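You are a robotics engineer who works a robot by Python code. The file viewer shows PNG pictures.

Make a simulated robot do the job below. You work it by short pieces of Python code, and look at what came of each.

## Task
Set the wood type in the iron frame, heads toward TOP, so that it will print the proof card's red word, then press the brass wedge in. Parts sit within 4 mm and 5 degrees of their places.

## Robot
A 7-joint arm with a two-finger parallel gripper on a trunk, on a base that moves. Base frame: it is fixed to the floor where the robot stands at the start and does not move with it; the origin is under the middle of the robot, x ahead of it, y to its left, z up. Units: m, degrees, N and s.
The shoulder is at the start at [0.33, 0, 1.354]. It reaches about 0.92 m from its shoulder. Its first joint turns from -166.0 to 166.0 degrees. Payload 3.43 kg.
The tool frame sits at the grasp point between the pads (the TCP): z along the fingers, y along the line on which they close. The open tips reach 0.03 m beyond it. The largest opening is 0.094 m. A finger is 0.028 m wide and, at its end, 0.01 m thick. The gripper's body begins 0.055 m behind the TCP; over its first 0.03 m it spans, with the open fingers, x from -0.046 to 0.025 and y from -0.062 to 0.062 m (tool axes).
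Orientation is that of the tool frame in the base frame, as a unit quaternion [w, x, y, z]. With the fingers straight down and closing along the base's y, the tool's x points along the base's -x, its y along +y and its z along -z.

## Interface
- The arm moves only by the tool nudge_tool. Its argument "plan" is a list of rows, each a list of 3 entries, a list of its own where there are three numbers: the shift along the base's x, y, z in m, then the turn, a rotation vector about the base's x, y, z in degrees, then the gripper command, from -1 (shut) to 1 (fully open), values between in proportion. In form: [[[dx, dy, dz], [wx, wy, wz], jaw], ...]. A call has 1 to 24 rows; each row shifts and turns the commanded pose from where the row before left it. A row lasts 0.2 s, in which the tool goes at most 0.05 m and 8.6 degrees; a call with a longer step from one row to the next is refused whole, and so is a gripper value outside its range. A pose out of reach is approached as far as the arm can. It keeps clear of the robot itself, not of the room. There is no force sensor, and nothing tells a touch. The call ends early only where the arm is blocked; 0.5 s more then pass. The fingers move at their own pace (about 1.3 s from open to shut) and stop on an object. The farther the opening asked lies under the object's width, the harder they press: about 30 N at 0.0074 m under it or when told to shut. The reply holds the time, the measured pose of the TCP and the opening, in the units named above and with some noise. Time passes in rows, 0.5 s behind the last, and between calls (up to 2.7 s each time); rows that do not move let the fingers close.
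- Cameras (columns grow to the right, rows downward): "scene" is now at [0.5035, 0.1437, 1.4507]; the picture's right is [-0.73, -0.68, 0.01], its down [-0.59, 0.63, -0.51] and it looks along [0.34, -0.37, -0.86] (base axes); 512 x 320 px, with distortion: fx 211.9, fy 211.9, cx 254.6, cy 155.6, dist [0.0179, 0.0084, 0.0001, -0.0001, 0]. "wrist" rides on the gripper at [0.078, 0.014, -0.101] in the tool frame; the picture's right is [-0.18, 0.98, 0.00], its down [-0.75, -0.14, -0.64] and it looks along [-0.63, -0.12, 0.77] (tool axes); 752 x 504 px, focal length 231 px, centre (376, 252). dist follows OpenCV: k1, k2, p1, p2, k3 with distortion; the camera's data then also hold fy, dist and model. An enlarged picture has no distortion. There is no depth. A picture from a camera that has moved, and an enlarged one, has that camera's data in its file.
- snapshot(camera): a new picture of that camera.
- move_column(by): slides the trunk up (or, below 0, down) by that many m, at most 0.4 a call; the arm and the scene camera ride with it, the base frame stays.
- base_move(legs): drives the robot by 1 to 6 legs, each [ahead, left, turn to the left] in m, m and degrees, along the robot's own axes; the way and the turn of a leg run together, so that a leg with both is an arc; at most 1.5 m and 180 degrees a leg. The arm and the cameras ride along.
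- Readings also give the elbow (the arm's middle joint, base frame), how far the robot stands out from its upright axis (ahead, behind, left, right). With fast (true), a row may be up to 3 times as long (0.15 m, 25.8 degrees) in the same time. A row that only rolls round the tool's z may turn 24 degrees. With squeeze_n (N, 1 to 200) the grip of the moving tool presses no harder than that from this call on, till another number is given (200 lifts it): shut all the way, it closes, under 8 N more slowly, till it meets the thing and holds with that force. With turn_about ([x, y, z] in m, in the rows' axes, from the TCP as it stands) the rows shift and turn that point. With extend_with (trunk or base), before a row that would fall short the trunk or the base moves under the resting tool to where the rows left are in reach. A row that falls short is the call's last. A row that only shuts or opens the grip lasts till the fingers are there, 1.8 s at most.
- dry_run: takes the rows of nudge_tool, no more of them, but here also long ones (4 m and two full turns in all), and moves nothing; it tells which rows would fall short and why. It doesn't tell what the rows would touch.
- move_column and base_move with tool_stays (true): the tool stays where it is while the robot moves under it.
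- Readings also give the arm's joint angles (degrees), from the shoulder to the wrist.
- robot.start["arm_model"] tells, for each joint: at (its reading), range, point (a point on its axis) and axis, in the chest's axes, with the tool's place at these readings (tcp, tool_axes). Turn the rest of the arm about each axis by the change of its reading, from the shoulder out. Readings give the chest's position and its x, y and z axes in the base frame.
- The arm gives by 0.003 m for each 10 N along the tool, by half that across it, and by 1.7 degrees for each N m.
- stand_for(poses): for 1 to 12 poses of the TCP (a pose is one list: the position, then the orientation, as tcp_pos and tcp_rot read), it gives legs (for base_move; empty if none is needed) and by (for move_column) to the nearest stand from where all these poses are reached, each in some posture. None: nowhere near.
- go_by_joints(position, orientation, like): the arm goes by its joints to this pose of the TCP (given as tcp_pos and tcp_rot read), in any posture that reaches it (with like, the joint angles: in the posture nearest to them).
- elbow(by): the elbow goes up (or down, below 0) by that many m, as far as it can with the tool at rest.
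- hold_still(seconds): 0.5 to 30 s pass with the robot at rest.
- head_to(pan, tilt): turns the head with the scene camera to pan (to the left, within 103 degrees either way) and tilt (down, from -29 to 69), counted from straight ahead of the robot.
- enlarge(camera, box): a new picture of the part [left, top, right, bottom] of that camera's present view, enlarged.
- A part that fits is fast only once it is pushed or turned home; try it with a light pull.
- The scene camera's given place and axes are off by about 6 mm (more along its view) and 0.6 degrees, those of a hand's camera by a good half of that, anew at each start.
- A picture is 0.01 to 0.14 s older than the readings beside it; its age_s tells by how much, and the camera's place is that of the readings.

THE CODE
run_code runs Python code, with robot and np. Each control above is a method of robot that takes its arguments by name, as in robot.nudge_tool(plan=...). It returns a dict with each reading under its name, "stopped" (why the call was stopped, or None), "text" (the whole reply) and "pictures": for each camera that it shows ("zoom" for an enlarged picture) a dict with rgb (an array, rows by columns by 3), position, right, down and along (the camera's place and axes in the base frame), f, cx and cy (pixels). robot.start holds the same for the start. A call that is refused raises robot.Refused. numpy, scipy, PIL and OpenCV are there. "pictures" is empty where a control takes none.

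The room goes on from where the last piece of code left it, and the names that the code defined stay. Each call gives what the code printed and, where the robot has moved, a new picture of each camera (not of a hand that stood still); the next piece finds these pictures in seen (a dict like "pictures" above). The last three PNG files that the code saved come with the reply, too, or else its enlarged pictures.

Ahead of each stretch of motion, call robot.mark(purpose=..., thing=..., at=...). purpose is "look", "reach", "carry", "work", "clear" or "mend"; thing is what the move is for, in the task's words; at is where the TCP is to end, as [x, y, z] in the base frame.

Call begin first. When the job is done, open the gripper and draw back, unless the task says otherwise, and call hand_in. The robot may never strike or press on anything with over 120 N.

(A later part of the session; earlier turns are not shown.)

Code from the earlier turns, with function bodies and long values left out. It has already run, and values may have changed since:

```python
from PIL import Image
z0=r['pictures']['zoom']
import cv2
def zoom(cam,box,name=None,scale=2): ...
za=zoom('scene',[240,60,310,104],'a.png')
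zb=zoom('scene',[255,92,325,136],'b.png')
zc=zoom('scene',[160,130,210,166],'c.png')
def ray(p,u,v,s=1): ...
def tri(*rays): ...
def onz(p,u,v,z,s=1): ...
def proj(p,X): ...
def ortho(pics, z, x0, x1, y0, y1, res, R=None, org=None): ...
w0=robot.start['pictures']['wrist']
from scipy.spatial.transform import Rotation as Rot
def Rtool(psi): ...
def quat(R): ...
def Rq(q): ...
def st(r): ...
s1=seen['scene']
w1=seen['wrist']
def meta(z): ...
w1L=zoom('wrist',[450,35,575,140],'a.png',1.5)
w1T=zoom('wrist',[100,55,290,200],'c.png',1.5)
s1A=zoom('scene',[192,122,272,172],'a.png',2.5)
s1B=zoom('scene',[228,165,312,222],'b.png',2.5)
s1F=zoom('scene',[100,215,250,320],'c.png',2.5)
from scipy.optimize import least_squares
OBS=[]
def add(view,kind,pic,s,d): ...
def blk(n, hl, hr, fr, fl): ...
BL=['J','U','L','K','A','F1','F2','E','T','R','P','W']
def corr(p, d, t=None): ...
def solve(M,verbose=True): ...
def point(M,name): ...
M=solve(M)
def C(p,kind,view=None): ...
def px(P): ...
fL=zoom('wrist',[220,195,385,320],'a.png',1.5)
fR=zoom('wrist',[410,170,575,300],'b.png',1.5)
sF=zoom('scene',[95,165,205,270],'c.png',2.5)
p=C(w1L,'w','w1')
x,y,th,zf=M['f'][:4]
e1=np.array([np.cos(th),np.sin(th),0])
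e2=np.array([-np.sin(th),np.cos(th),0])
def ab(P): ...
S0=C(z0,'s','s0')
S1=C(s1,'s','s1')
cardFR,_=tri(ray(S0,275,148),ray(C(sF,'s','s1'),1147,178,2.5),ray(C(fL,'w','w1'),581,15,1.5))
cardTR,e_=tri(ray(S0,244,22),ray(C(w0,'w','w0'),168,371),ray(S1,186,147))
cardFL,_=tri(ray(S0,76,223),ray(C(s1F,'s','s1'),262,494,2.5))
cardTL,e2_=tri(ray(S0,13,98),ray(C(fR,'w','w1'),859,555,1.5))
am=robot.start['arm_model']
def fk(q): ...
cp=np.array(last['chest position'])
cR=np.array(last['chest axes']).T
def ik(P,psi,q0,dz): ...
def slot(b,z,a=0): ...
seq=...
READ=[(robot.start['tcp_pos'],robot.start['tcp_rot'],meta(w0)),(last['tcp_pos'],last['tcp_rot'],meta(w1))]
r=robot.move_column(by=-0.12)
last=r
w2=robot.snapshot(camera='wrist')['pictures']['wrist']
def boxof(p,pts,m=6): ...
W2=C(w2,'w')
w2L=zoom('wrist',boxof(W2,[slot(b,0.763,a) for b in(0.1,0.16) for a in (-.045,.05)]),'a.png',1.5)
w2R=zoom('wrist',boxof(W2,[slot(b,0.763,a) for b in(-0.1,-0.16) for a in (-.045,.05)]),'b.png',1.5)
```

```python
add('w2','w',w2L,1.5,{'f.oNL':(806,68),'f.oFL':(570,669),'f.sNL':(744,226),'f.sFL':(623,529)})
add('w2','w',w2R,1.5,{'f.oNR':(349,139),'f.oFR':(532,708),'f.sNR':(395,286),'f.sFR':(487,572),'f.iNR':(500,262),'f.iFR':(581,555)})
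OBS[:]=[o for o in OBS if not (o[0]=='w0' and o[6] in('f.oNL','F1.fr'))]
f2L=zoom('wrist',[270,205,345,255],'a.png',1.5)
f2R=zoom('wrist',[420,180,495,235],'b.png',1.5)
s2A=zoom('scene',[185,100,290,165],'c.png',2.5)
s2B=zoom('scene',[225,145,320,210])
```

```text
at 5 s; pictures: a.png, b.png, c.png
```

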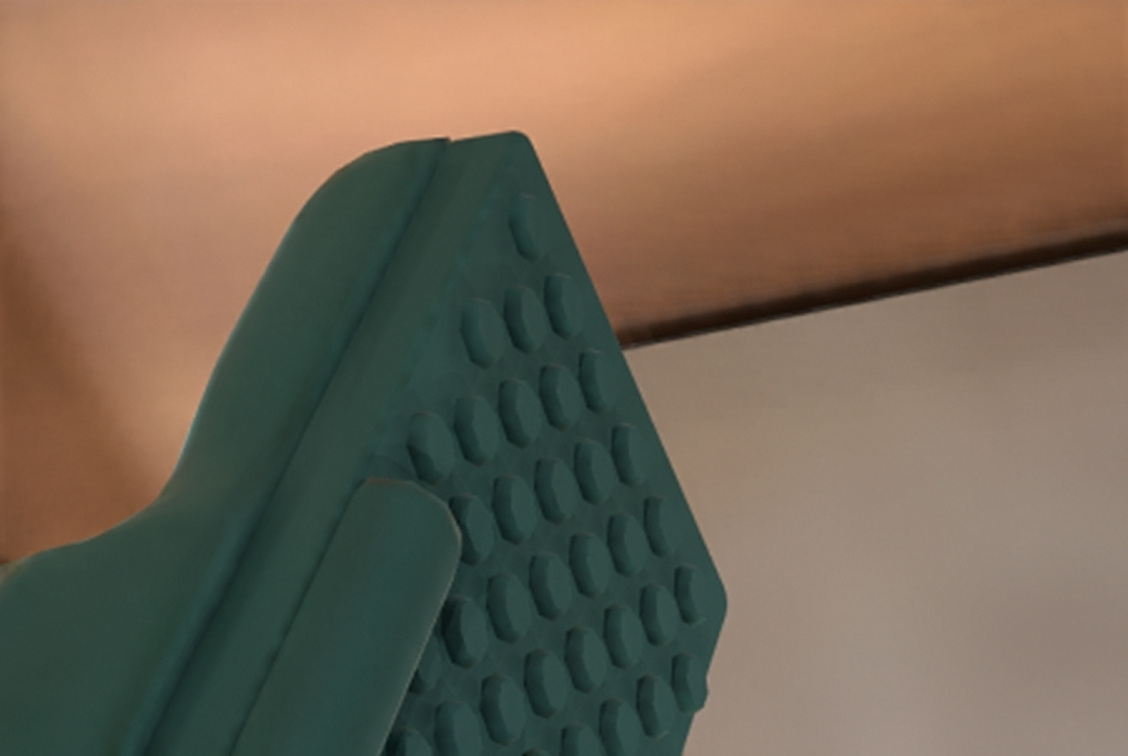

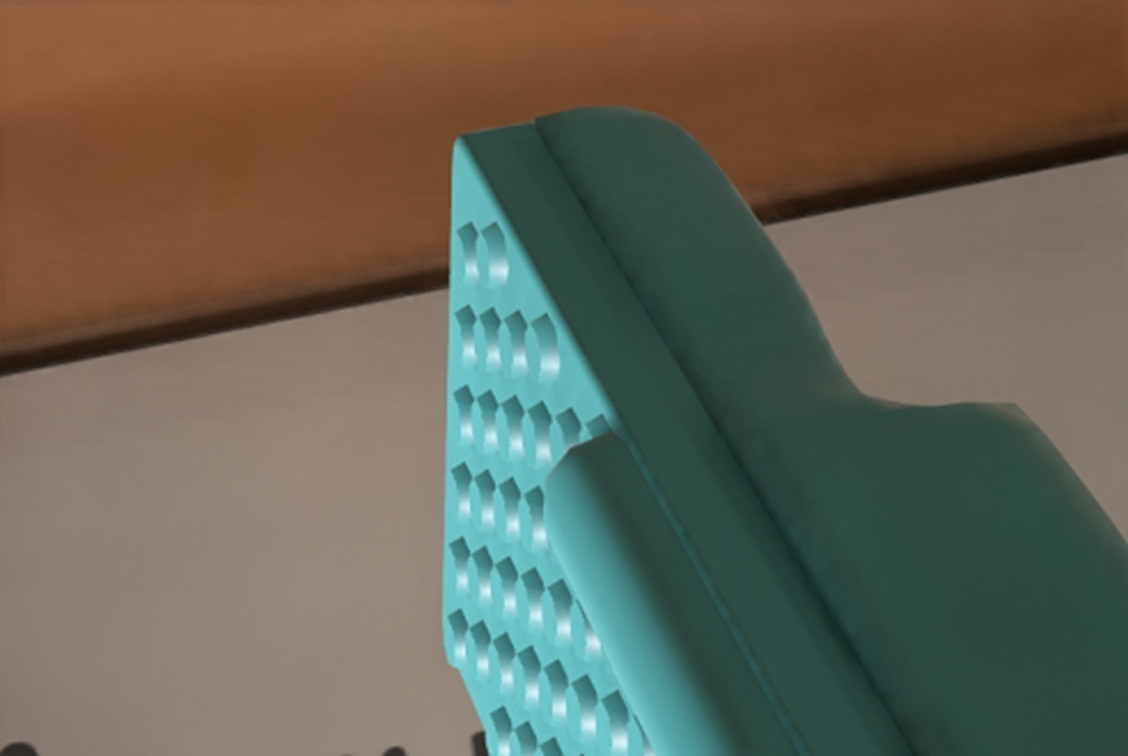

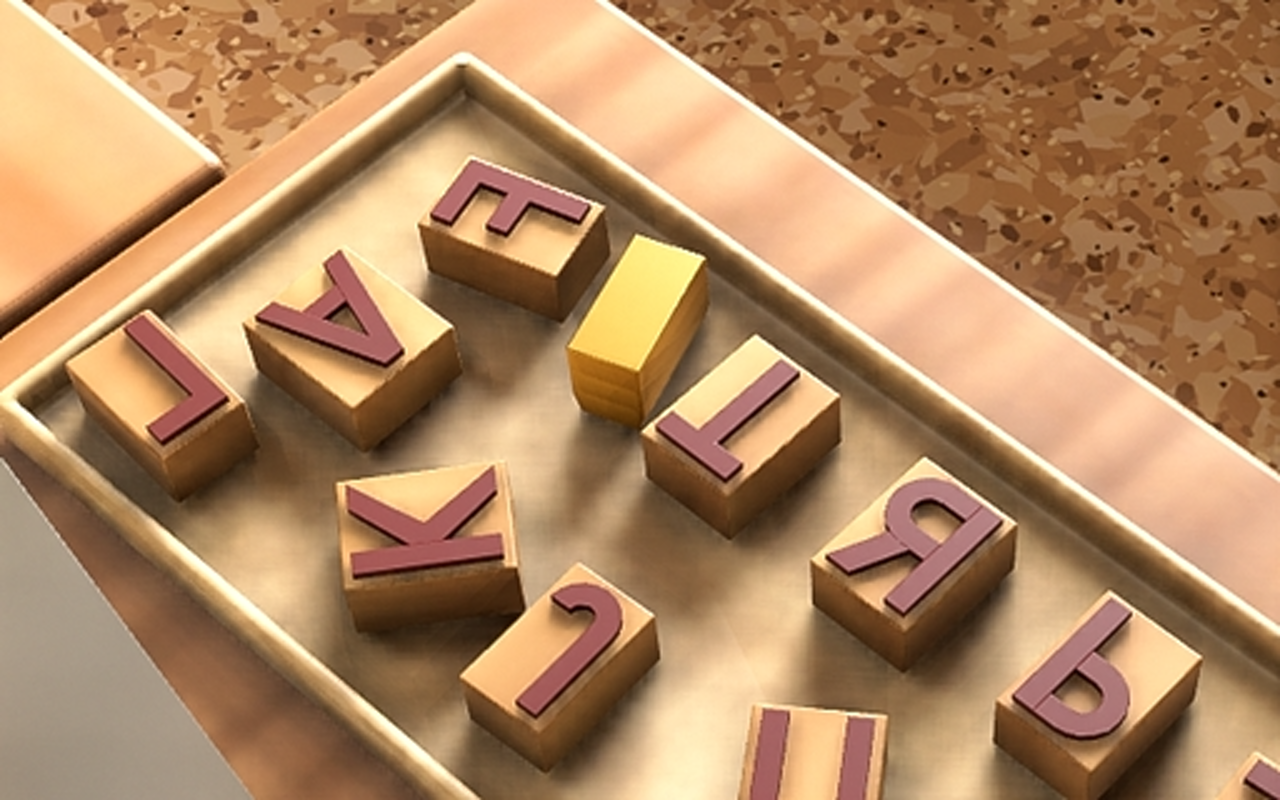

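```python
az=np.radians(10.63); el=np.arctan2(0.6403,0.7681)
CT=np.c_[[-np.sin(az),np.cos(az),0],[-np.cos(el)*np.cos(az),-np.cos(el)*np.sin(az),-np.sin(el)],[-np.sin(el)*np.cos(az),-np.sin(el)*np.sin(az),np.cos(el)]]
PT=np.array([0.0782,0.0147,-0.1012])
print(CT.T)
def intool(pic):
    q=dict(pic); q.update(position=PT.copy(),right=CT[:,0],down=CT[:,1],along=CT[:,2]); return q
def toolpose(pic):
    Cc=np.c_[pic['right'],pic['down'],pic['along']];U_,_,Vt=np.linalg.svd(Cc);Cc=U_@Vt
    R=Cc@CT.T; return pic['position']-R@PT,R
_point=point
def point(M,name):
    if name.startswith('g.'):
        _,sx,sy,gap=name.split('.'); hw,dl,tz=M['g']
        return np.array([hw*(1 if sx=='+' else -1),(int(gap)*1e-4/2+dl)*(1 if sy=='+' else -1),tz])
    return _point(M,name)
M['g']=np.array([0.014,0.0005,0.03])
add('t','w',intool(f2L),1.5,{'g.+.-.939':(524,129),'g.-.-.939':(729,600)})
add('t','w',intool(f2R),1.5,{'g.+.+.939':(455,134),'g.-.+.939':(441,650)})
add('s2','s',s2A,2.5,{**blk('L',(66,365),(149,309),(244,404),(162,461)),
 **blk('A',(454,327),(355,409),(244,326),(344,247)),
 **blk('F2',(418,222),(470,155),(606,207),(556,277)),
 **blk('W',(637,235),(706,256),(638,372),(567,347)),
 **blk('T',(727,495),(641,433),(755,335),(840,396)),
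 **blk('K',(506,461),(518,566),(347,590),(336,483)),
 **blk('R',(924,457),(1017,524),(904,625),(812,559)),
 **blk('J',(543,729),(460,677),(579,563),(657,617)),
 **blk('P',(1089,764),(996,702),(1110,590),(1203,660)),'J.hl_b':(546,772),'R.fr_b':(903,671),'T.hl_b':(729,539),'K.fr_b':(355,632),'K.hr_b':(525,610),'A.hr_b':(364,452),'L.fl_b':(177,500),'F2.fl_b':(560,322)})
def solve(M,verbose=True):
    M=dict(M)
    for o in OBS: M.setdefault('v_'+o[0],np.zeros(6))
    keys=list(M); sz=np.cumsum([0]+[len(M[k]) for k in keys])
    un=lambda x:{k:x[sz[i]:sz[i+1]] for i,k in enumerate(keys)}
    groups={}
    for o in OBS: groups.setdefault((o[0],o[1],o[2]['f'],o[2]['cx'],o[2]['cy']),[]).append(o)
    def res(x,det=False):
        m=un(x); out=[]; info=[]
        for g,os_ in groups.items():
            p=corr(os_[0][2],m['c'+g[1]],m['v_'+g[0]] if g[0]!='t' else None)
            X=np.array([point(m,o[6]) for o in os_])
            uv=proj(p,X)
            ob=np.array([[(o[3]+.5)/o[5]-.5,(o[4]+.5)/o[5]-.5] for o in os_])
            e=(uv-ob)*os_[0][5]
            sig=np.hypot(1.5,0.0002*p['f']*os_[0][5]/((X-p['position'])@p['along']))
            out.append((e/sig[:,None]).ravel())
            if det: info+= [(o[0],o[6],ee,s_) for o,ee,s_ in zip(os_,e,sig)]
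        if det: return info
        out.append(m['cs']/np.array([.004,.004,.007,.007,.007,.007])); out.append(m['cw']/np.array([.0025,.0025,.004,.004,.004,.004]))
        out.append((m['g']-[0.014,0.0005,0.03])/[0.002,0.001,0.0007])
        for k in keys:
            if k.startswith('v_'): out.append(m[k]/np.array([.0004]*3+[.001]*3))
        return np.concatenate(out)
    s=least_squares(res,np.concatenate([M[k] for k in keys]),loss='soft_l1',f_scale=2,x_scale=0.001,max_nfev=30)
    m=un(s.x); info=res(s.x,True)
    cov=np.linalg.pinv(s.jac.T@s.jac); sd=un(np.sqrt(np.diag(cov)))
    if verbose:
        print('rms',np.sqrt(np.mean([e@e/s_**2 for _,_,e,s_ in info])))
        print('bad',[(a,b,e.round(1)) for a,b,e,s_ in info if np.linalg.norm(e)>3*s_])
        for k in keys:
            if k in BL: print(k,m[k][:2],'head %.1f w %.1f'%(np.degrees(m[k][2]),m[k][3]*1000),'sd',sd[k][:2])
            elif k.startswith('v_'): print(k,(m[k]*1000).round(1),end='; ')
            else: print(k,m[k],'sd',sd[k])
    return m
M=solve(M)
for P,q,c in READ: print(P,toolpose(c)[0])
```

```text
[[-0.1845  0.9828  0.    ]
 [-0.7549 -0.1417 -0.6403]
 [-0.6293 -0.1181  0.7681]]
rms 1.245465246316458
bad [('s0', 'T.hl', array([ 3.8, -3.9])), ('s0', 'K.hl', array([0.1, 5.1])), ('s0', 'E.hr', array([ 6.8, -2.3])), ('w0', 'E.hr', array([4. , 5.8])), ('w0', 'E.fl', array([ 0.6, -6.2])), ('s2', 'R.fr', array([-0.5,  5.5])), ('s2', 'J.hl', array([-4.6,  3.6])), ('s2', 'P.hl', array([1.7, 7.7]))]
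f [ 0.9767 -0.0852 -0.3721  0.7656  0.3087  0.0198  0.0458  0.0168  0.0253] sd [0.0014 0.0008 0.0017 0.0024 0.0005 0.0002 0.0002 0.0002 0.0002]
z [0.0443 0.7747 0.7554 0.7511] sd [0.0001 0.0025 0.0025 0.0025]
Wz [0.0434 0.7815] sd [0.0004 0.0026]
cs [-0.0037  0.0011  0.0057  0.0082 -0.0058  0.0027] sd [0.0014 0.0011 0.0023 0.0015 0.0019 0.0016]
cw [-0.0015 -0.0007 -0.0052  0.0034  0.0015 -0.008 ] sd [0.0003 0.0006 0.0025 0.0016 0.0014 0.0014]
J [ 0.9553 -0.4308] head 73.0 w 26.2 sd [0.0012 0.0011]
U [ 0.8807 -0.4163] head -74.4 w 32.9 sd [0.0011 0.0011]
L [ 1.0924 -0.4662] head -24.5 w 27.4 sd [0.0014 0.0013]
K [ 1.0033 -0.4517] head -148.8 w 34.6 sd [0.0013 0.0012]
A [ 1.053 -0.503] head 160.7 w 37.4 sd [0.0013 0.0014]
F1 [ 0.7755 -0.4411] head -106.1 w 28.4 sd [0.0011 0.0011]
F2 [ 1.0286 -0.5554] head -5.0 w 28.4 sd [0.0013 0.0014]
E [ 0.796  -0.3814] head 141.0 w 28.3 sd [0.0011 0.001 ]
T [ 0.9411 -0.5149] head 69.8 w 31.3 sd [0.0012 0.0013]
R [ 0.8833 -0.4934] head -110.4 w 31.9 sd [0.0011 0.0012]
P [ 0.8251 -0.4718] head 69.7 w 30.3 sd [0.0011 0.0011]
W [ 0.9802 -0.5351] head -91.2 w 21.0 sd [0.0013 0.0015]
v_s1 [-0.   0.   0.   0.  -0.   0.4]; v_s0 [ 0.1 -0.   0.  -0.1 -0.2 -0.3]; v_w1 [ 0.  -0.1 -0.  -0.1 -0.1 -0.3]; v_w0 [-0.1  0.   0.   0.1  0.3 -0.8]; g [0.0137 0.0002 0.03  ] sd [0.0003 0.0007 0.0007]
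v_w2 [0.  0.1 0.1 0.1 0.  1. ]; v_t [ 0.  0. -0.  0.  0.  0.]; v_s2 [ 0.   0.  -0.1  0.1 -0.  -0.1]; [0.6968, 0.1839, 1.0601] [0.6969 0.1844 1.0605]
[0.9572, -0.1734, 1.0609] [ 0.9574 -0.1723  1.0602]
[0.958, -0.1727, 0.9399] [ 0.9566 -0.1721  0.9408]
at 5 s; pictures: none, as the robot has not moved
```

```python
from scipy.interpolate import PchipInterpolator
STATE={'jaw':1.0,'psi':158.8}
def jaw_of(gap): return float(np.clip(gap/0.094*2-1,-1,1))
def look():
    w=robot.snapshot(camera='wrist')['pictures']['wrist']; return w
def pose_now(w=None):
    w=w or look(); P,R=toolpose(w)
    ps=np.degrees(np.arctan2(R[1,0]-R[0,1]*-1*0,R[0,0]))
    ps=STATE['psi']+((ps-STATE['psi']+180)%360-180)
    return P,R,ps
# clearance to the card
cn=np.cross(cardFL-cardFR,(cardTL+cardTR-cardFL-cardFR)); cn/=np.linalg.norm(cn)
CARD=np.array([cardFR+(cardFL-cardFR)*u*(1-v)+((cardTR-cardFR)+(cardTL-cardTR)*u)*v for u in np.linspace(0,1,60) for v in np.linspace(0,1,36)])
BOXES=[((-.014,.014),(-.055,.055),(-.055,.03)),((-.046,.025),(-.07,.07),(-.085,-.055)),((-.05,.045),(-.065,.065),(-.15,-.085)),((-.065,.065),(-.065,.065),(-.28,-.15)),((.055,.115),(-.012,.045),(-.145,-.08))]
def clear(P,psi):
    Q=(CARD-P)@Rtool(psi); best=9
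    for b in BOXES:
        b=np.array(b); d=np.maximum(np.maximum(b[:,0]-Q,Q-b[:,1]),0); best=min(best,np.linalg.norm(d,axis=1).min())
    return best
def rows_from(poses,P0,R0,jaws):
    rows=[];P,R=P0,R0
    for (Pn,Rn),j in zip(poses,jaws):
        rows.append([[float(a) for a in Pn-P],[float(a) for a in np.degrees(Rot.from_matrix(Rn@R.T).as_rotvec())],float(j)]); P,R=Pn,Rn
    return rows
def path(P0,ps0,wps,vmax=0.045,wmax=8.2,acc=0.5):
    # wps: list of (P,psi); smooth curve through them, rows eased at both ends
    K=np.array([np.r_[P0,ps0]]+[np.r_[P,ps] for P,ps in wps])
    d=np.maximum(np.linalg.norm(np.diff(K[:,:3],axis=0),axis=1)/vmax,np.abs(np.diff(K[:,3]))/wmax); d=np.maximum(d,1e-3)
    t=np.r_[0,np.cumsum(d)]; f=PchipInterpolator(t,K)
    tt=np.linspace(0,t[-1],600); D=f(tt)
    c=np.r_[0,np.cumsum(np.maximum(np.linalg.norm(np.diff(D[:,:3],axis=0),axis=1)/vmax,np.abs(np.diff(D[:,3]))/wmax)+1e-9)]
    n=1
    while True:
        w=np.array([min(1,acc*(i+1),0.35*(n-i)) for i in range(n)])
        if w.sum()>=c[-1]: break
        n+=1
    s=np.cumsum(w)/w.sum()*c[-1]
    return f(np.interp(s,c,tt))
def run(rows,**kw):
    global last
    for i in range(0,len(rows),24):
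        r=robot.nudge_tool(plan=rows[i:i+24],**kw); last=r
        if r['stopped']: print('STOPPED',r['stopped']); break
    STATE['jaw']=rows[-1][2]
    return r
def go(wps,jaw=None,jaw_from=0,dry=False,vmax=0.045,extra=(),**kw):
    P0,R0,ps0=pose_now()
    D=path(P0,ps0,wps,vmax)
    cl=min(clear(d[:3],d[3]) for d in D)
    jaws=[STATE['jaw'] if (jaw is None or i<jaw_from) else jaw for i in range(len(D))]
    Rs=[Rtool(d[3]) for d in D]
    rows=rows_from([(d[:3],R) for d,R in zip(D,Rs)],P0,R0,jaws)+list(extra)
    print('rows',len(rows),'card clearance %.3f'%cl)
    if dry:
        print(D.round(3)); print(robot.dry_run(plan=rows[:24])['text']); return
    assert cl>0.012
    r=run(rows,**kw); STATE['psi']=D[-1][3]
    P,R,ps=pose_now(); READ.append((r['tcp_pos'],r['tcp_rot'],meta(look())))
    print('at',P,'psi %.2f'%ps,'tilt',np.degrees(R[:2,2]).round(2),'err mm',((P-D[-1][:3])*1000).round(1),'read',r['tcp_pos'],'gap',r['finger_gap'],'q',r['joint angles'],'t',r['time'])
    return r
def headdeg(n): return np.degrees(M[n][2])
robot.mark(purpose='reach',thing='wood type J',at=[0.955,-0.431,0.797])
r=go([(np.array([0.952,-0.36,0.875]),162),(np.r_[M['J'][:2],0.828],headdeg('J')+90)],jaw=jaw_of(0.058))
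```

```text
rows 8 card clearance 0.035
at [ 0.9584 -0.4316  0.828 ] psi 163.21 tilt [-0.21  0.11] err mm [ 3.  -0.8 -0. ] read [0.9574, -0.432, 0.8273] gap 0.0579 q [-45.0, 59.8, 89.8, 90.6, -60.1, -90.8, -49.9] t 7.0
at 7 s; pictures: scene, wrist
```

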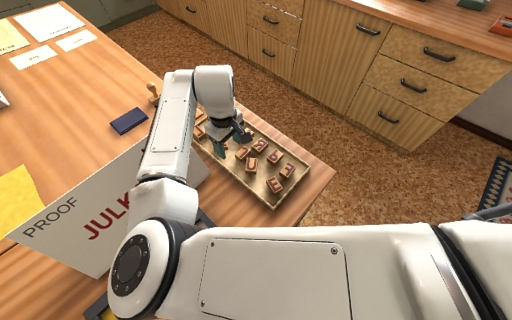

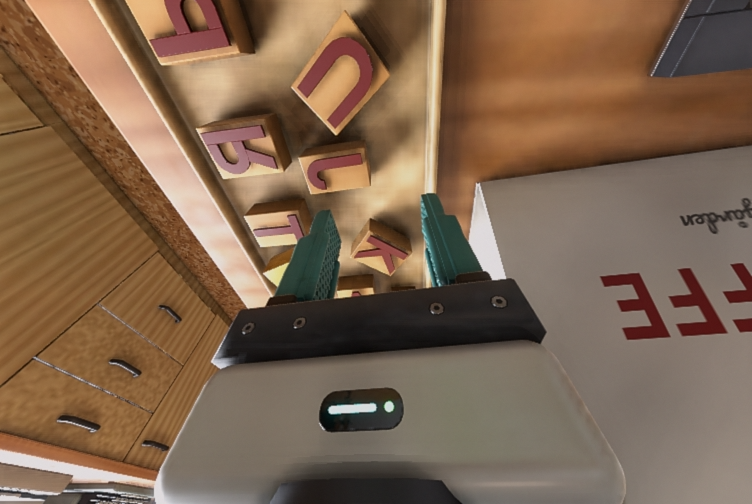

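```python
def overlay(pic,kind,name,scale=1.5,names=BL,view=None,frame=True):
    p=C(pic,kind,view); im=cv2.resize(pic['rgb'],None,fx=scale,fy=scale,interpolation=cv2.INTER_CUBIC)
    def dr(pts,col):
        pts=np.array(pts)
        if ((pts-p['position'])@p['along']).min()<0.02: return
        uv=(proj(p,pts)+.5)*scale-.5
        if np.abs(uv).max()<1e4: cv2.polylines(im,[np.round(uv*16).astype(np.int32)],True,col,1,cv2.LINE_AA,4)
    for n in names: dr([point(M,n+'.'+k) for k in ('hl','hr','fr','fl')],(0,255,0))
    if frame:
        dr([point(M,'f.'+k) for k in ('oNL','oFL','oFR','oNR')],(0,255,255)); dr([point(M,'f.'+k) for k in ('sNL','sFL','iFR','iNR')],(0,255,255))
    Image.fromarray(im).save(name)
w3=look(); print(meta(w3))
overlay(w3,'w','a.png')
s3=zoom('scene',[185,100,290,165]); overlay(s3,'s','b.png',2.5)
print(last['text'])
```

```text
{'position': array([ 0.8881, -0.3951,  0.9295]), 'right': array([0.4605, 0.8876, 0.    ]), 'down': array([ 0.6841, -0.3549,  0.6372]), 'along': array([ 0.5656, -0.2935, -0.7707]), 'f': 231.1, 'cx': 376.0, 'cy': 252.0, 'age_s': 0.03}
time: 7.0
tcp_pos: [0.9574, -0.432, 0.8273]
tcp_rot: [-0.003, 0.147, 0.989, 0.001]
finger_gap: 0.0579
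joint angles: [-45.0, 59.8, 89.8, 90.6, -60.1, -90.8, -49.9]
elbow: [0.8584, -0.116, 1.0479]
joints allow a turn about the tool's z of: [230.0, -140.0]
trunk travel left (down, up): [-0.429, 0.181]
robot x, y, heading: [0.2456, -0.0935, -21.4]
stands out: [0.884, 0.45, 0.336, 0.325]
chest position: [0.5496, -0.2118, 1.234]
chest axes: [[0.9319, -0.3627, -0.0002], [0.3627, 0.9319, -0.0001], [0.0002, 0.0, 1.0]]
head pan, tilt: [-46.9, 59.2]
at 7 s; pictures: a.png, b.png
```

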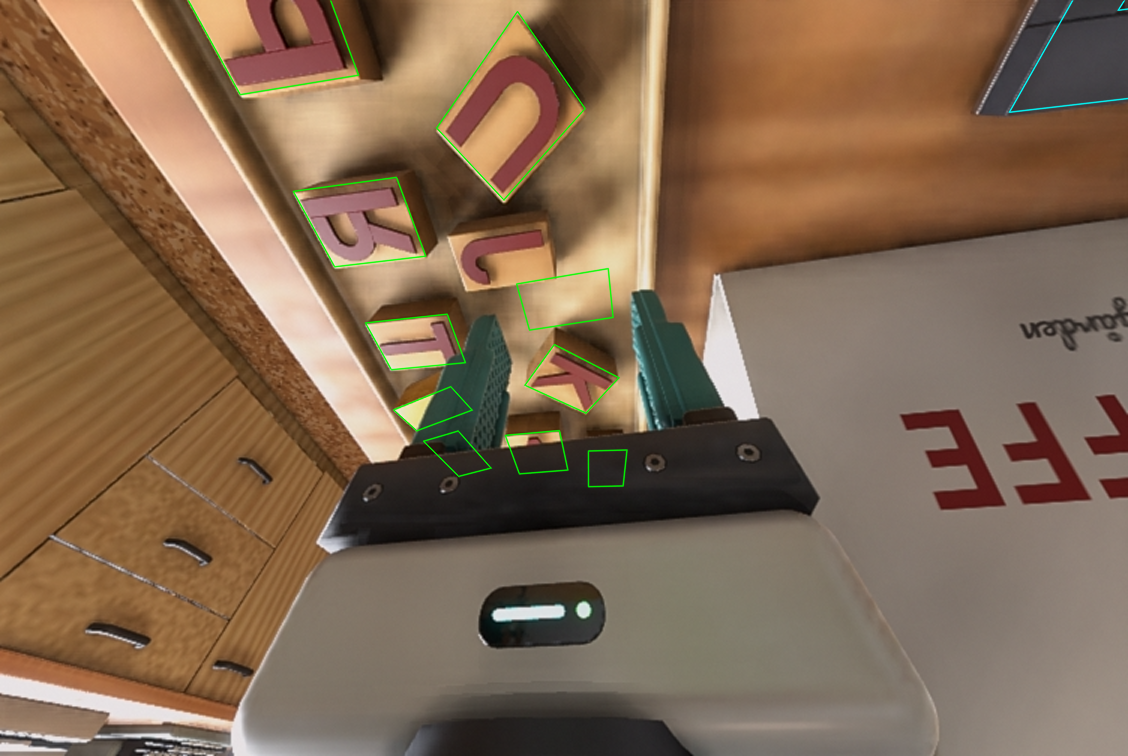

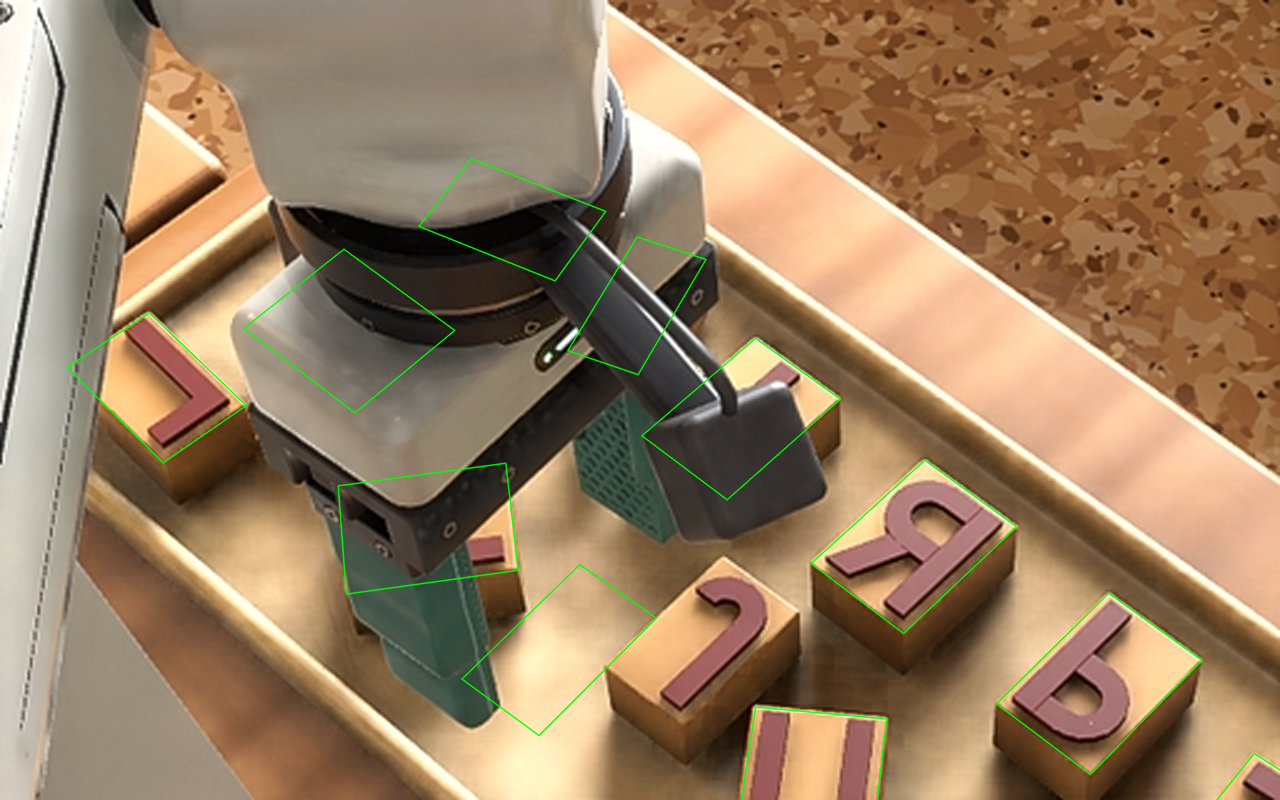

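```python
w3J=zoom('wrist',[270,100,420,200],'a.png',1.5)
w3U=zoom('wrist',[180,0,410,150],'b.png',1.5)
w3f=zoom('wrist',[300,180,460,290],'c.png',1.5)
```

```text
at 7 s; pictures: a.png, b.png, c.png
```

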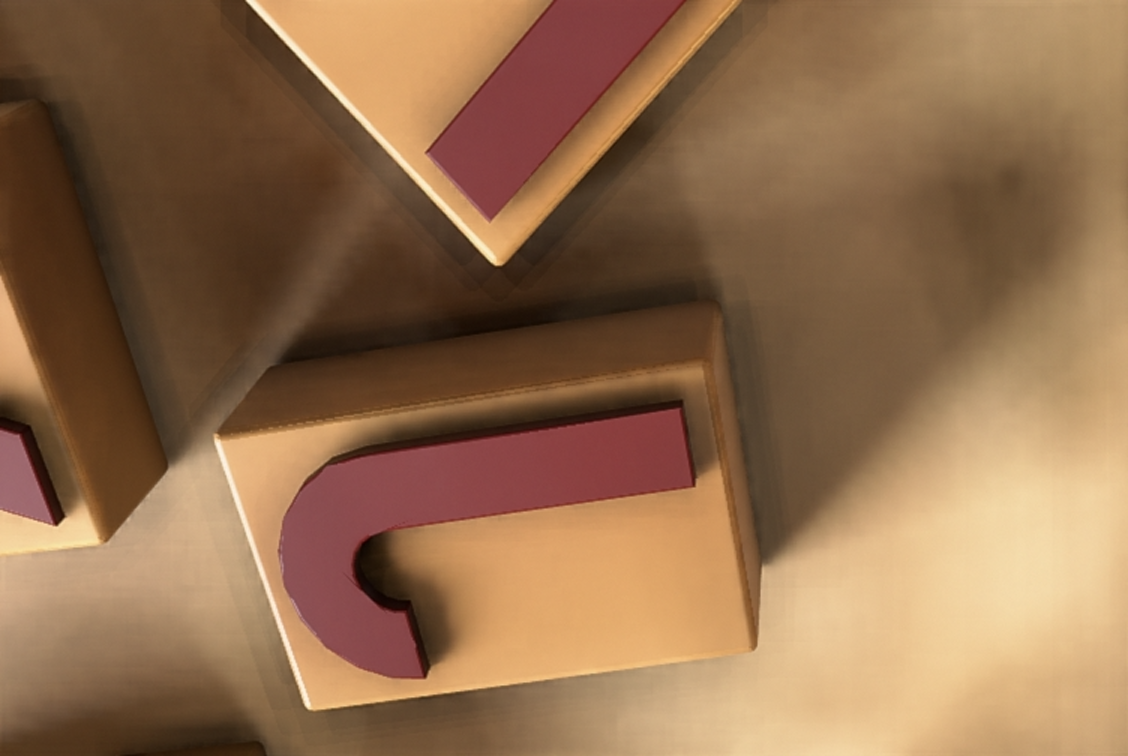

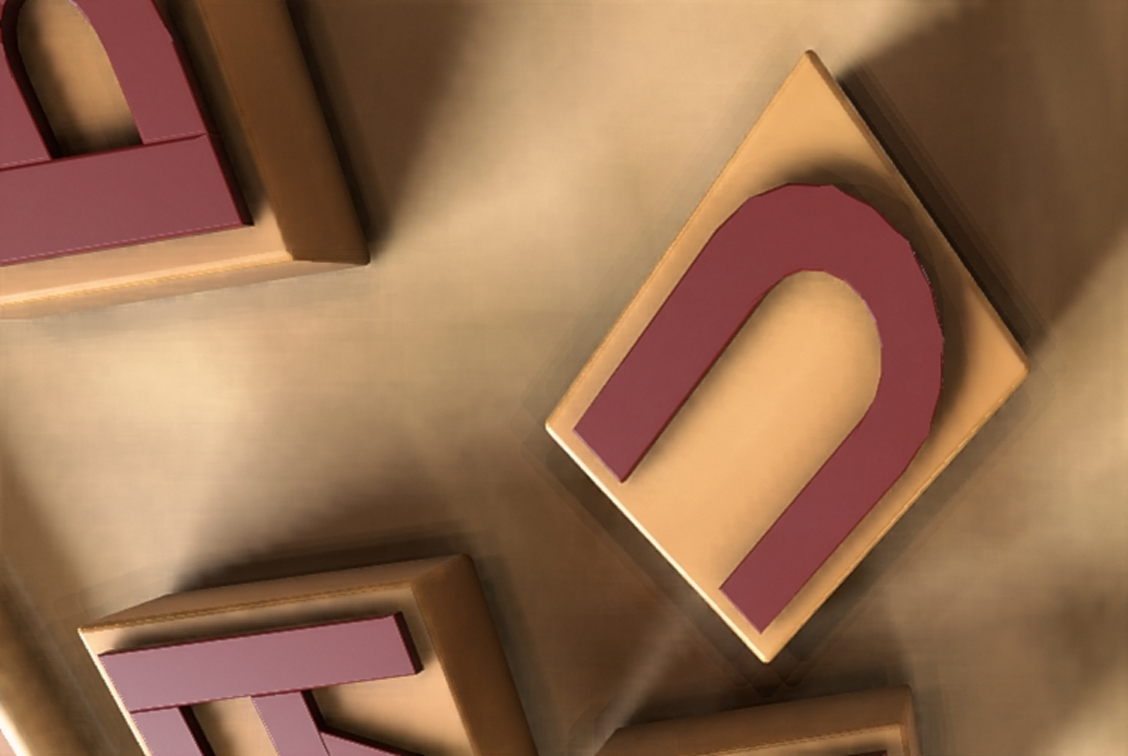

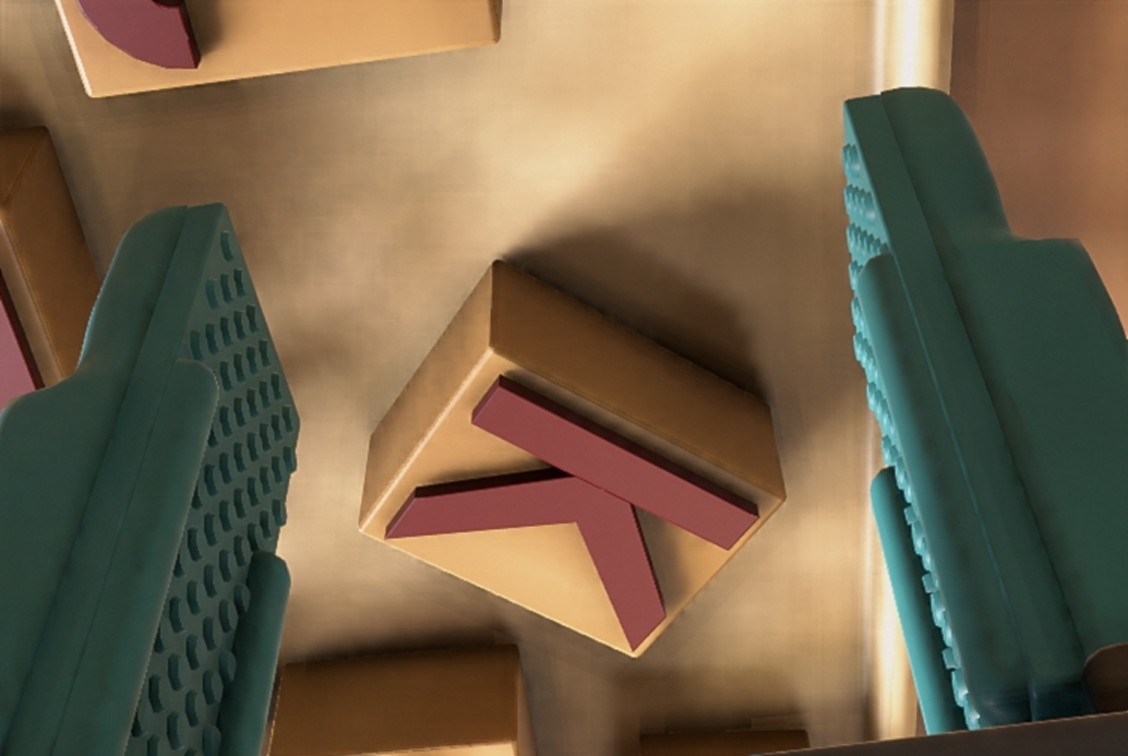

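```python
OBS[:]=[o[:6]+('J0'+o[6][1:],) if o[6].startswith('J.') else o for o in OBS]
M['J0']=M['J'].copy(); BL.append('J0')
M['J']=M['J']+np.array([-0.025,-0.022,0,0])
add('w3','w',w3J,1.5,{**blk('J',(708,361),(756,651),(309,712),(214,436)),'J.hl_b':(719,299),'J.fl_b':(270,367),'J.hr_b':(764,563),'R.fl':(103,543),'R.fl_b':(168,467)})
add('w3','w',w3U,1.5,{**blk('U',(766,664),(545,427),(810,48),(1031,370)),'R.hr':(78,630),'R.fr':(414,581),'R.fr_b':(468,553),'P.hr':(290,259),'P.hr_b':(370,263)})
add('w3','w',w3f,1.5,{**blk('K',(358,528),(491,349),(786,497),(635,658)),'K.hr_b':(496,259),'K.hl_b':(371,437),'K.fr_b':(770,402)})
add('t','w',intool(w3f),1.5,{'g.+.-.579':(223,201),'g.-.-.579':(300,420),'g.+.+.579':(843,100)})
add('s3','s',s3,2.5,{**blk('J',(685,725),(606,670),(721,557),(799,612)),'J.hl_b':(687,765),**blk('R',(924,458),(1017,524),(904,628),(812,560)),**blk('P',(1089,768),(996,703),(1110,591),(1203,660)),'L.hr':(149,310),'L.fl':(162,461),'U.hl':(753,705),'U.hr':(887,716)})
M=solve(M)
def plan_view(n,gap,name,off=(0,0),half=0.07,names=None):
    res=0.0002; c=M[n][:2]; im=np.full((int(2*half/res),)*2+(3,),255,np.uint8)
    px=lambda P:(int((c[1]+half-P[1])/res),int((c[0]+half-P[0])/res))
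    for k in names or [b for b in BL if b!='J0' and b not in DONE]:
        cs=[point(M,k+'.'+q) for q in ('hl','hr','fr','fl')]; cv2.polylines(im,[np.array([px(p) for p in cs])],True,(0,0,0),1); cv2.putText(im,k,px(M[k]),0,0.8,(0,0,0),2)
    th=M[n][2]; e1=np.array([np.cos(th),np.sin(th)]);e2=np.array([-np.sin(th),np.cos(th)])
    for s in (1,-1):
        cs=[c+off[0]*e1+off[1]*e2+s*e1*a+e2*b for a,b in ((gap/2,-.014),(gap/2+.01,-.014),(gap/2+.01,.014),(gap/2,.014))]
        cv2.polylines(im,[np.array([px(p) for p in cs])],True,(255,0,0),1)
    Image.fromarray(im).save(name)
DONE=[]
plan_view('J',0.058,'a.png')
```

```text
rms 1.260632697263915
bad [('s0', 'T.hl', array([ 3.9, -4.1])), ('s0', 'K.hl', array([-0. ,  5.3])), ('s0', 'U.hl', array([-5.3, -1. ])), ('s0', 'E.hr', array([ 6.9, -2.6])), ('w0', 'E.hr', array([3.8, 6.2])), ('w0', 'E.fl', array([ 0.6, -6. ])), ('t', 'g.-.+.939', array([  0.3, -12.8])), ('s2', 'R.fr', array([0.4, 5.7])), ('s2', 'J0.hl', array([-4.7,  3.2])), ('s2', 'P.hl', array([1.2, 7.2]))]
f [ 0.9764 -0.0849 -0.3713  0.7674  0.3087  0.0198  0.0458  0.0168  0.0253] sd [0.0008 0.0005 0.0014 0.0015 0.0004 0.0002 0.0002 0.0002 0.0002]
z [0.0442 0.7765 0.7568 0.7529] sd [0.0001 0.0014 0.0014 0.0015]
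Wz [0.0434 0.7832] sd [0.0003 0.0017]
cs [-0.0039  0.0001  0.0041  0.0078 -0.0057  0.0021] sd [0.0012 0.001  0.0015 0.0014 0.0017 0.0014]
cw [-0.0016 -0.0006 -0.0071  0.0013  0.0021 -0.0088] sd [0.0002 0.0005 0.0014 0.0014 0.0011 0.0012]
J [ 0.9224 -0.446 ] head 71.5 w 26.3 sd [0.0007 0.0006]
U [ 0.8808 -0.4162] head -74.4 w 33.2 sd [0.0007 0.0005]
L [ 1.0923 -0.4659] head -24.5 w 27.4 sd [0.0009 0.0007]
K [ 1.0032 -0.4514] head -148.8 w 34.4 sd [0.0008 0.0006]
A [ 1.0529 -0.5026] head 160.7 w 37.3 sd [0.0008 0.0007]
F1 [ 0.7755 -0.441 ] head -106.1 w 28.4 sd [0.0007 0.0006]
F2 [ 1.0286 -0.555 ] head -4.9 w 28.3 sd [0.0008 0.0007]
E [ 0.796  -0.3813] head 141.1 w 28.2 sd [0.0007 0.0005]
T [ 0.9411 -0.5146] head 69.8 w 31.2 sd [0.0008 0.0006]
R [ 0.8831 -0.4932] head -110.3 w 32.1 sd [0.0007 0.0006]
P [ 0.8251 -0.4717] head 69.5 w 30.3 sd [0.0007 0.0006]
W [ 0.9802 -0.5349] head -91.2 w 21.0 sd [0.0009 0.0009]
v_s1 [ 0.  -0.   0.  -0.1 -0.   0.5]; v_s0 [ 0.  -0.   0.1 -0.3 -0.3 -0.3]; v_w1 [ 0.1 -0.1  0.1  0.  -0.3 -0.3]; v_w0 [-0.1 -0.  -0.1  0.3  0.9 -0.8]; g [0.0138 0.0008 0.0301] sd [0.0002 0.0004 0.0007]
v_w2 [ 0.2  0.   0.2  0.1 -0.3  0.9]; v_t [-0. -0. -0. -0.  0. -0.]; v_s2 [-0.  0.  0. -0.  0. -0.]; J0 [ 0.9553 -0.4306] head 73.0 w 26.2 sd [0.0007 0.0006]
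v_w3 [-0.3  0.1 -0.1 -0.5  0.   0.4]; v_s3 [ 0.   0.  -0.1  0.4  0.  -0.2];
at 7 s; pictures: a.png
```

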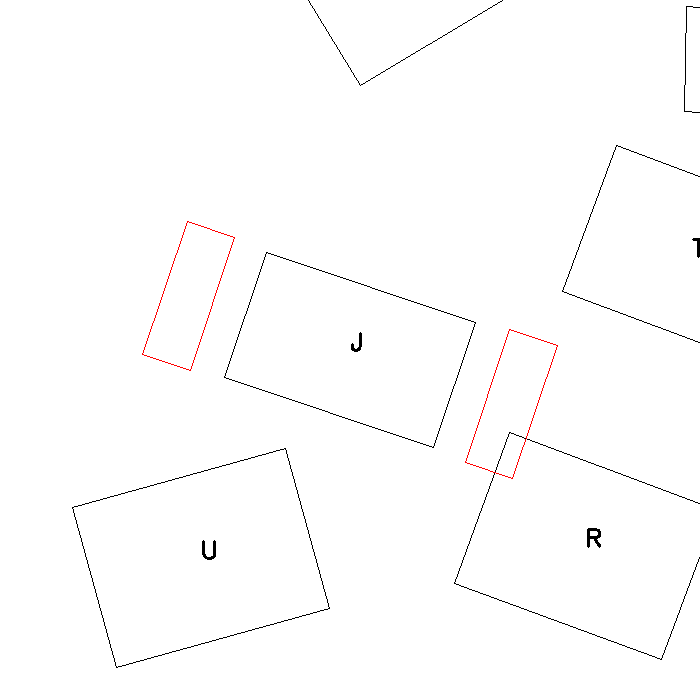

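```python
def gpos(n,z,off=(0,0)):
    th=M[n][2]; e1=np.array([np.cos(th),np.sin(th)]);e2=np.array([-np.sin(th),np.cos(th)])
    return np.r_[M[n][:2]+off[0]*e1+off[1]*e2,z]
offJ=(0.0015,-0.009)
plan_view('J',0.052,'b.png',offJ)
robot.mark(purpose='reach',thing='wood type J',at=[float(a) for a in gpos('J',0.7993,offJ)])
r=go([(gpos('J',0.814,offJ),headdeg('J')+90)],jaw=jaw_of(0.052),vmax=0.03)
def tipdraw(pic,name,gap,scale=1.5,zs=(),names=BL):
    overlay(pic,'w',name,scale,names=[n for n in names if n!='J0' and n not in DONE])
w4=zoom('wrist',[290,150,470,270]); tipdraw(w4,'a.png',0.052)
```

```text
rows 3 card clearance 0.039
at [ 0.9292 -0.4464  0.8128] psi 161.59 tilt [ 0.08 -0.18] err mm [-2.3  1.1 -1.2] read [0.9292, -0.4475, 0.8131] gap 0.0521 q [-44.2, 57.7, 91.6, 93.4, -57.7, -90.4, -52.3] t 8.1
at 8 s; pictures: scene, wrist, b.png, a.png
```

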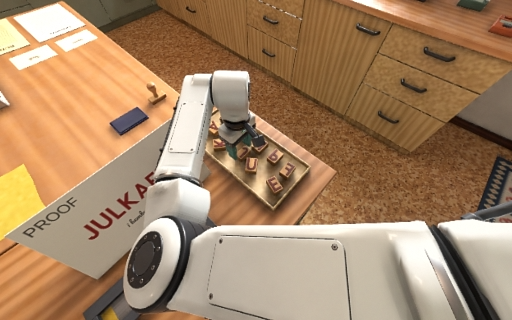

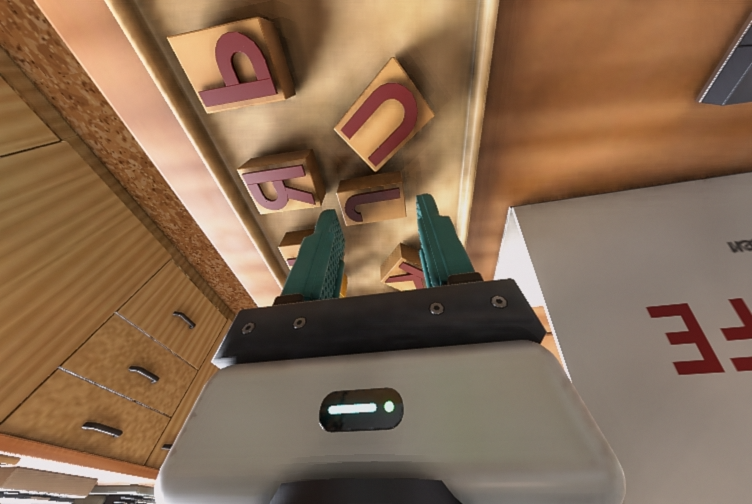

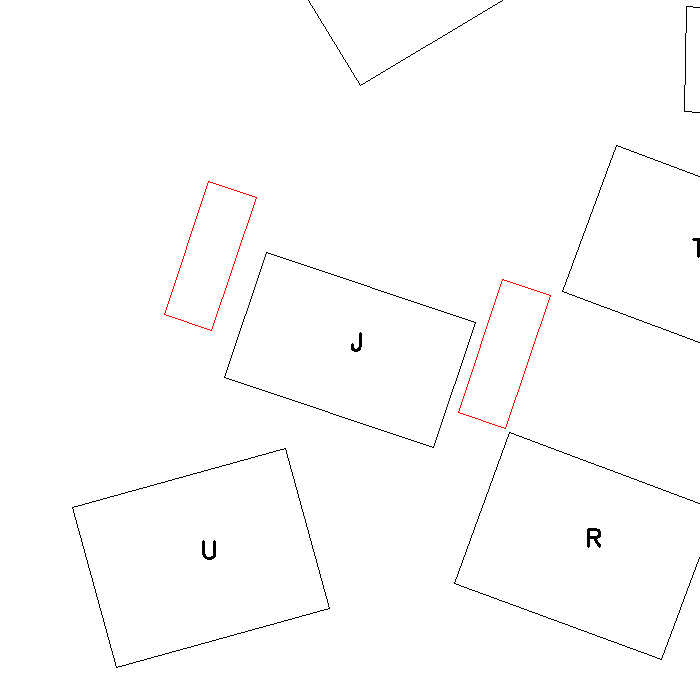

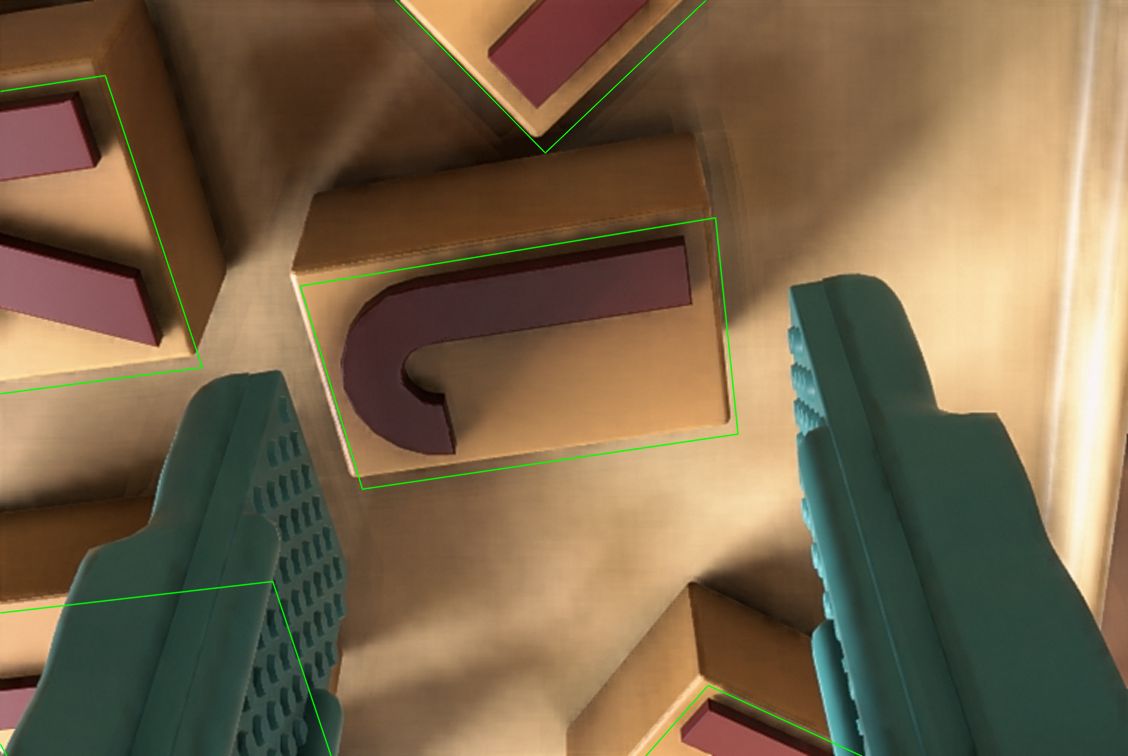

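```python
w4b=zoom('wrist',[290,150,470,270])
print(meta(w4)); print(meta(w4b))
g=lambda p:cv2.cvtColor(p['rgb'],cv2.COLOR_RGB2GRAY).astype(np.float32)
print(cv2.phaseCorrelate(g(w4)[:300],g(w4b)[:300]))
print(toolpose(w3)[0])
for P,q,c in READ: 
    Pc,Rc=toolpose(c); print(P,((Pc-P)*1000).round(1),np.degrees(Rot.from_matrix(Rc@Rq(q).T).as_rotvec()).round(2))
print(last['text'])
```

```text
{'position': array([ 0.8595, -0.4074,  0.9138]), 'right': array([ 0.4855,  0.8743, -0.0021]), 'down': array([ 0.6707, -0.3709,  0.6424]), 'along': array([ 0.5608, -0.3133, -0.7664]), 'f': 965.5, 'cx': 359.3, 'cy': 427.5, 'age_s': 0.042}
{'position': array([ 0.8595, -0.4074,  0.9138]), 'right': array([ 0.4855,  0.8743, -0.0021]), 'down': array([ 0.6707, -0.3709,  0.6424]), 'along': array([ 0.5608, -0.3133, -0.7664]), 'f': 965.5, 'cx': 359.3, 'cy': 427.5, 'age_s': 0.042}
((0.003373278227343235, 0.0007675808008400509), 1.0011221660176912)
[ 0.9584 -0.4316  0.828 ]
[0.6968, 0.1839, 1.0601] [0.1 0.5 0.4] [-0.03  0.01  0.  ]
[0.9572, -0.1734, 1.0609] [ 0.2  1.1 -0.7] [-0.04 -0.05 -0.03]
[0.958, -0.1727, 0.9399] [-1.4  0.6  0.9] [-0.1  -0.05 -0.13]
[0.9574, -0.432, 0.8273] [1.  0.4 0.7] [-0.06 -0.12  0.12]
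[0.9292, -0.4475, 0.8131] [-0.   1.1 -0.3] [-0.05  0.02  0.11]
time: 8.1
tcp_pos: [0.9292, -0.4475, 0.8131]
tcp_rot: [0.001, 0.161, 0.987, -0.001]
finger_gap: 0.0521
joint angles: [-44.2, 57.7, 91.6, 93.4, -57.7, -90.4, -52.3]
elbow: [0.8508, -0.1244, 1.0356]
joints allow a turn about the tool's z of: [230.0, -140.0]
trunk travel left (down, up): [-0.429, 0.181]
robot x, y, heading: [0.2456, -0.0935, -21.4]
stands out: [0.865, 0.45, 0.336, 0.325]
chest position: [0.5496, -0.2118, 1.234]
chest axes: [[0.9319, -0.3627, -0.0002], [0.3627, 0.9319, 0.0], [0.0002, 0.0, 1.0]]
head pan, tilt: [-46.9, 59.2]
at 8 s; pictures: 056_zoom.png
```

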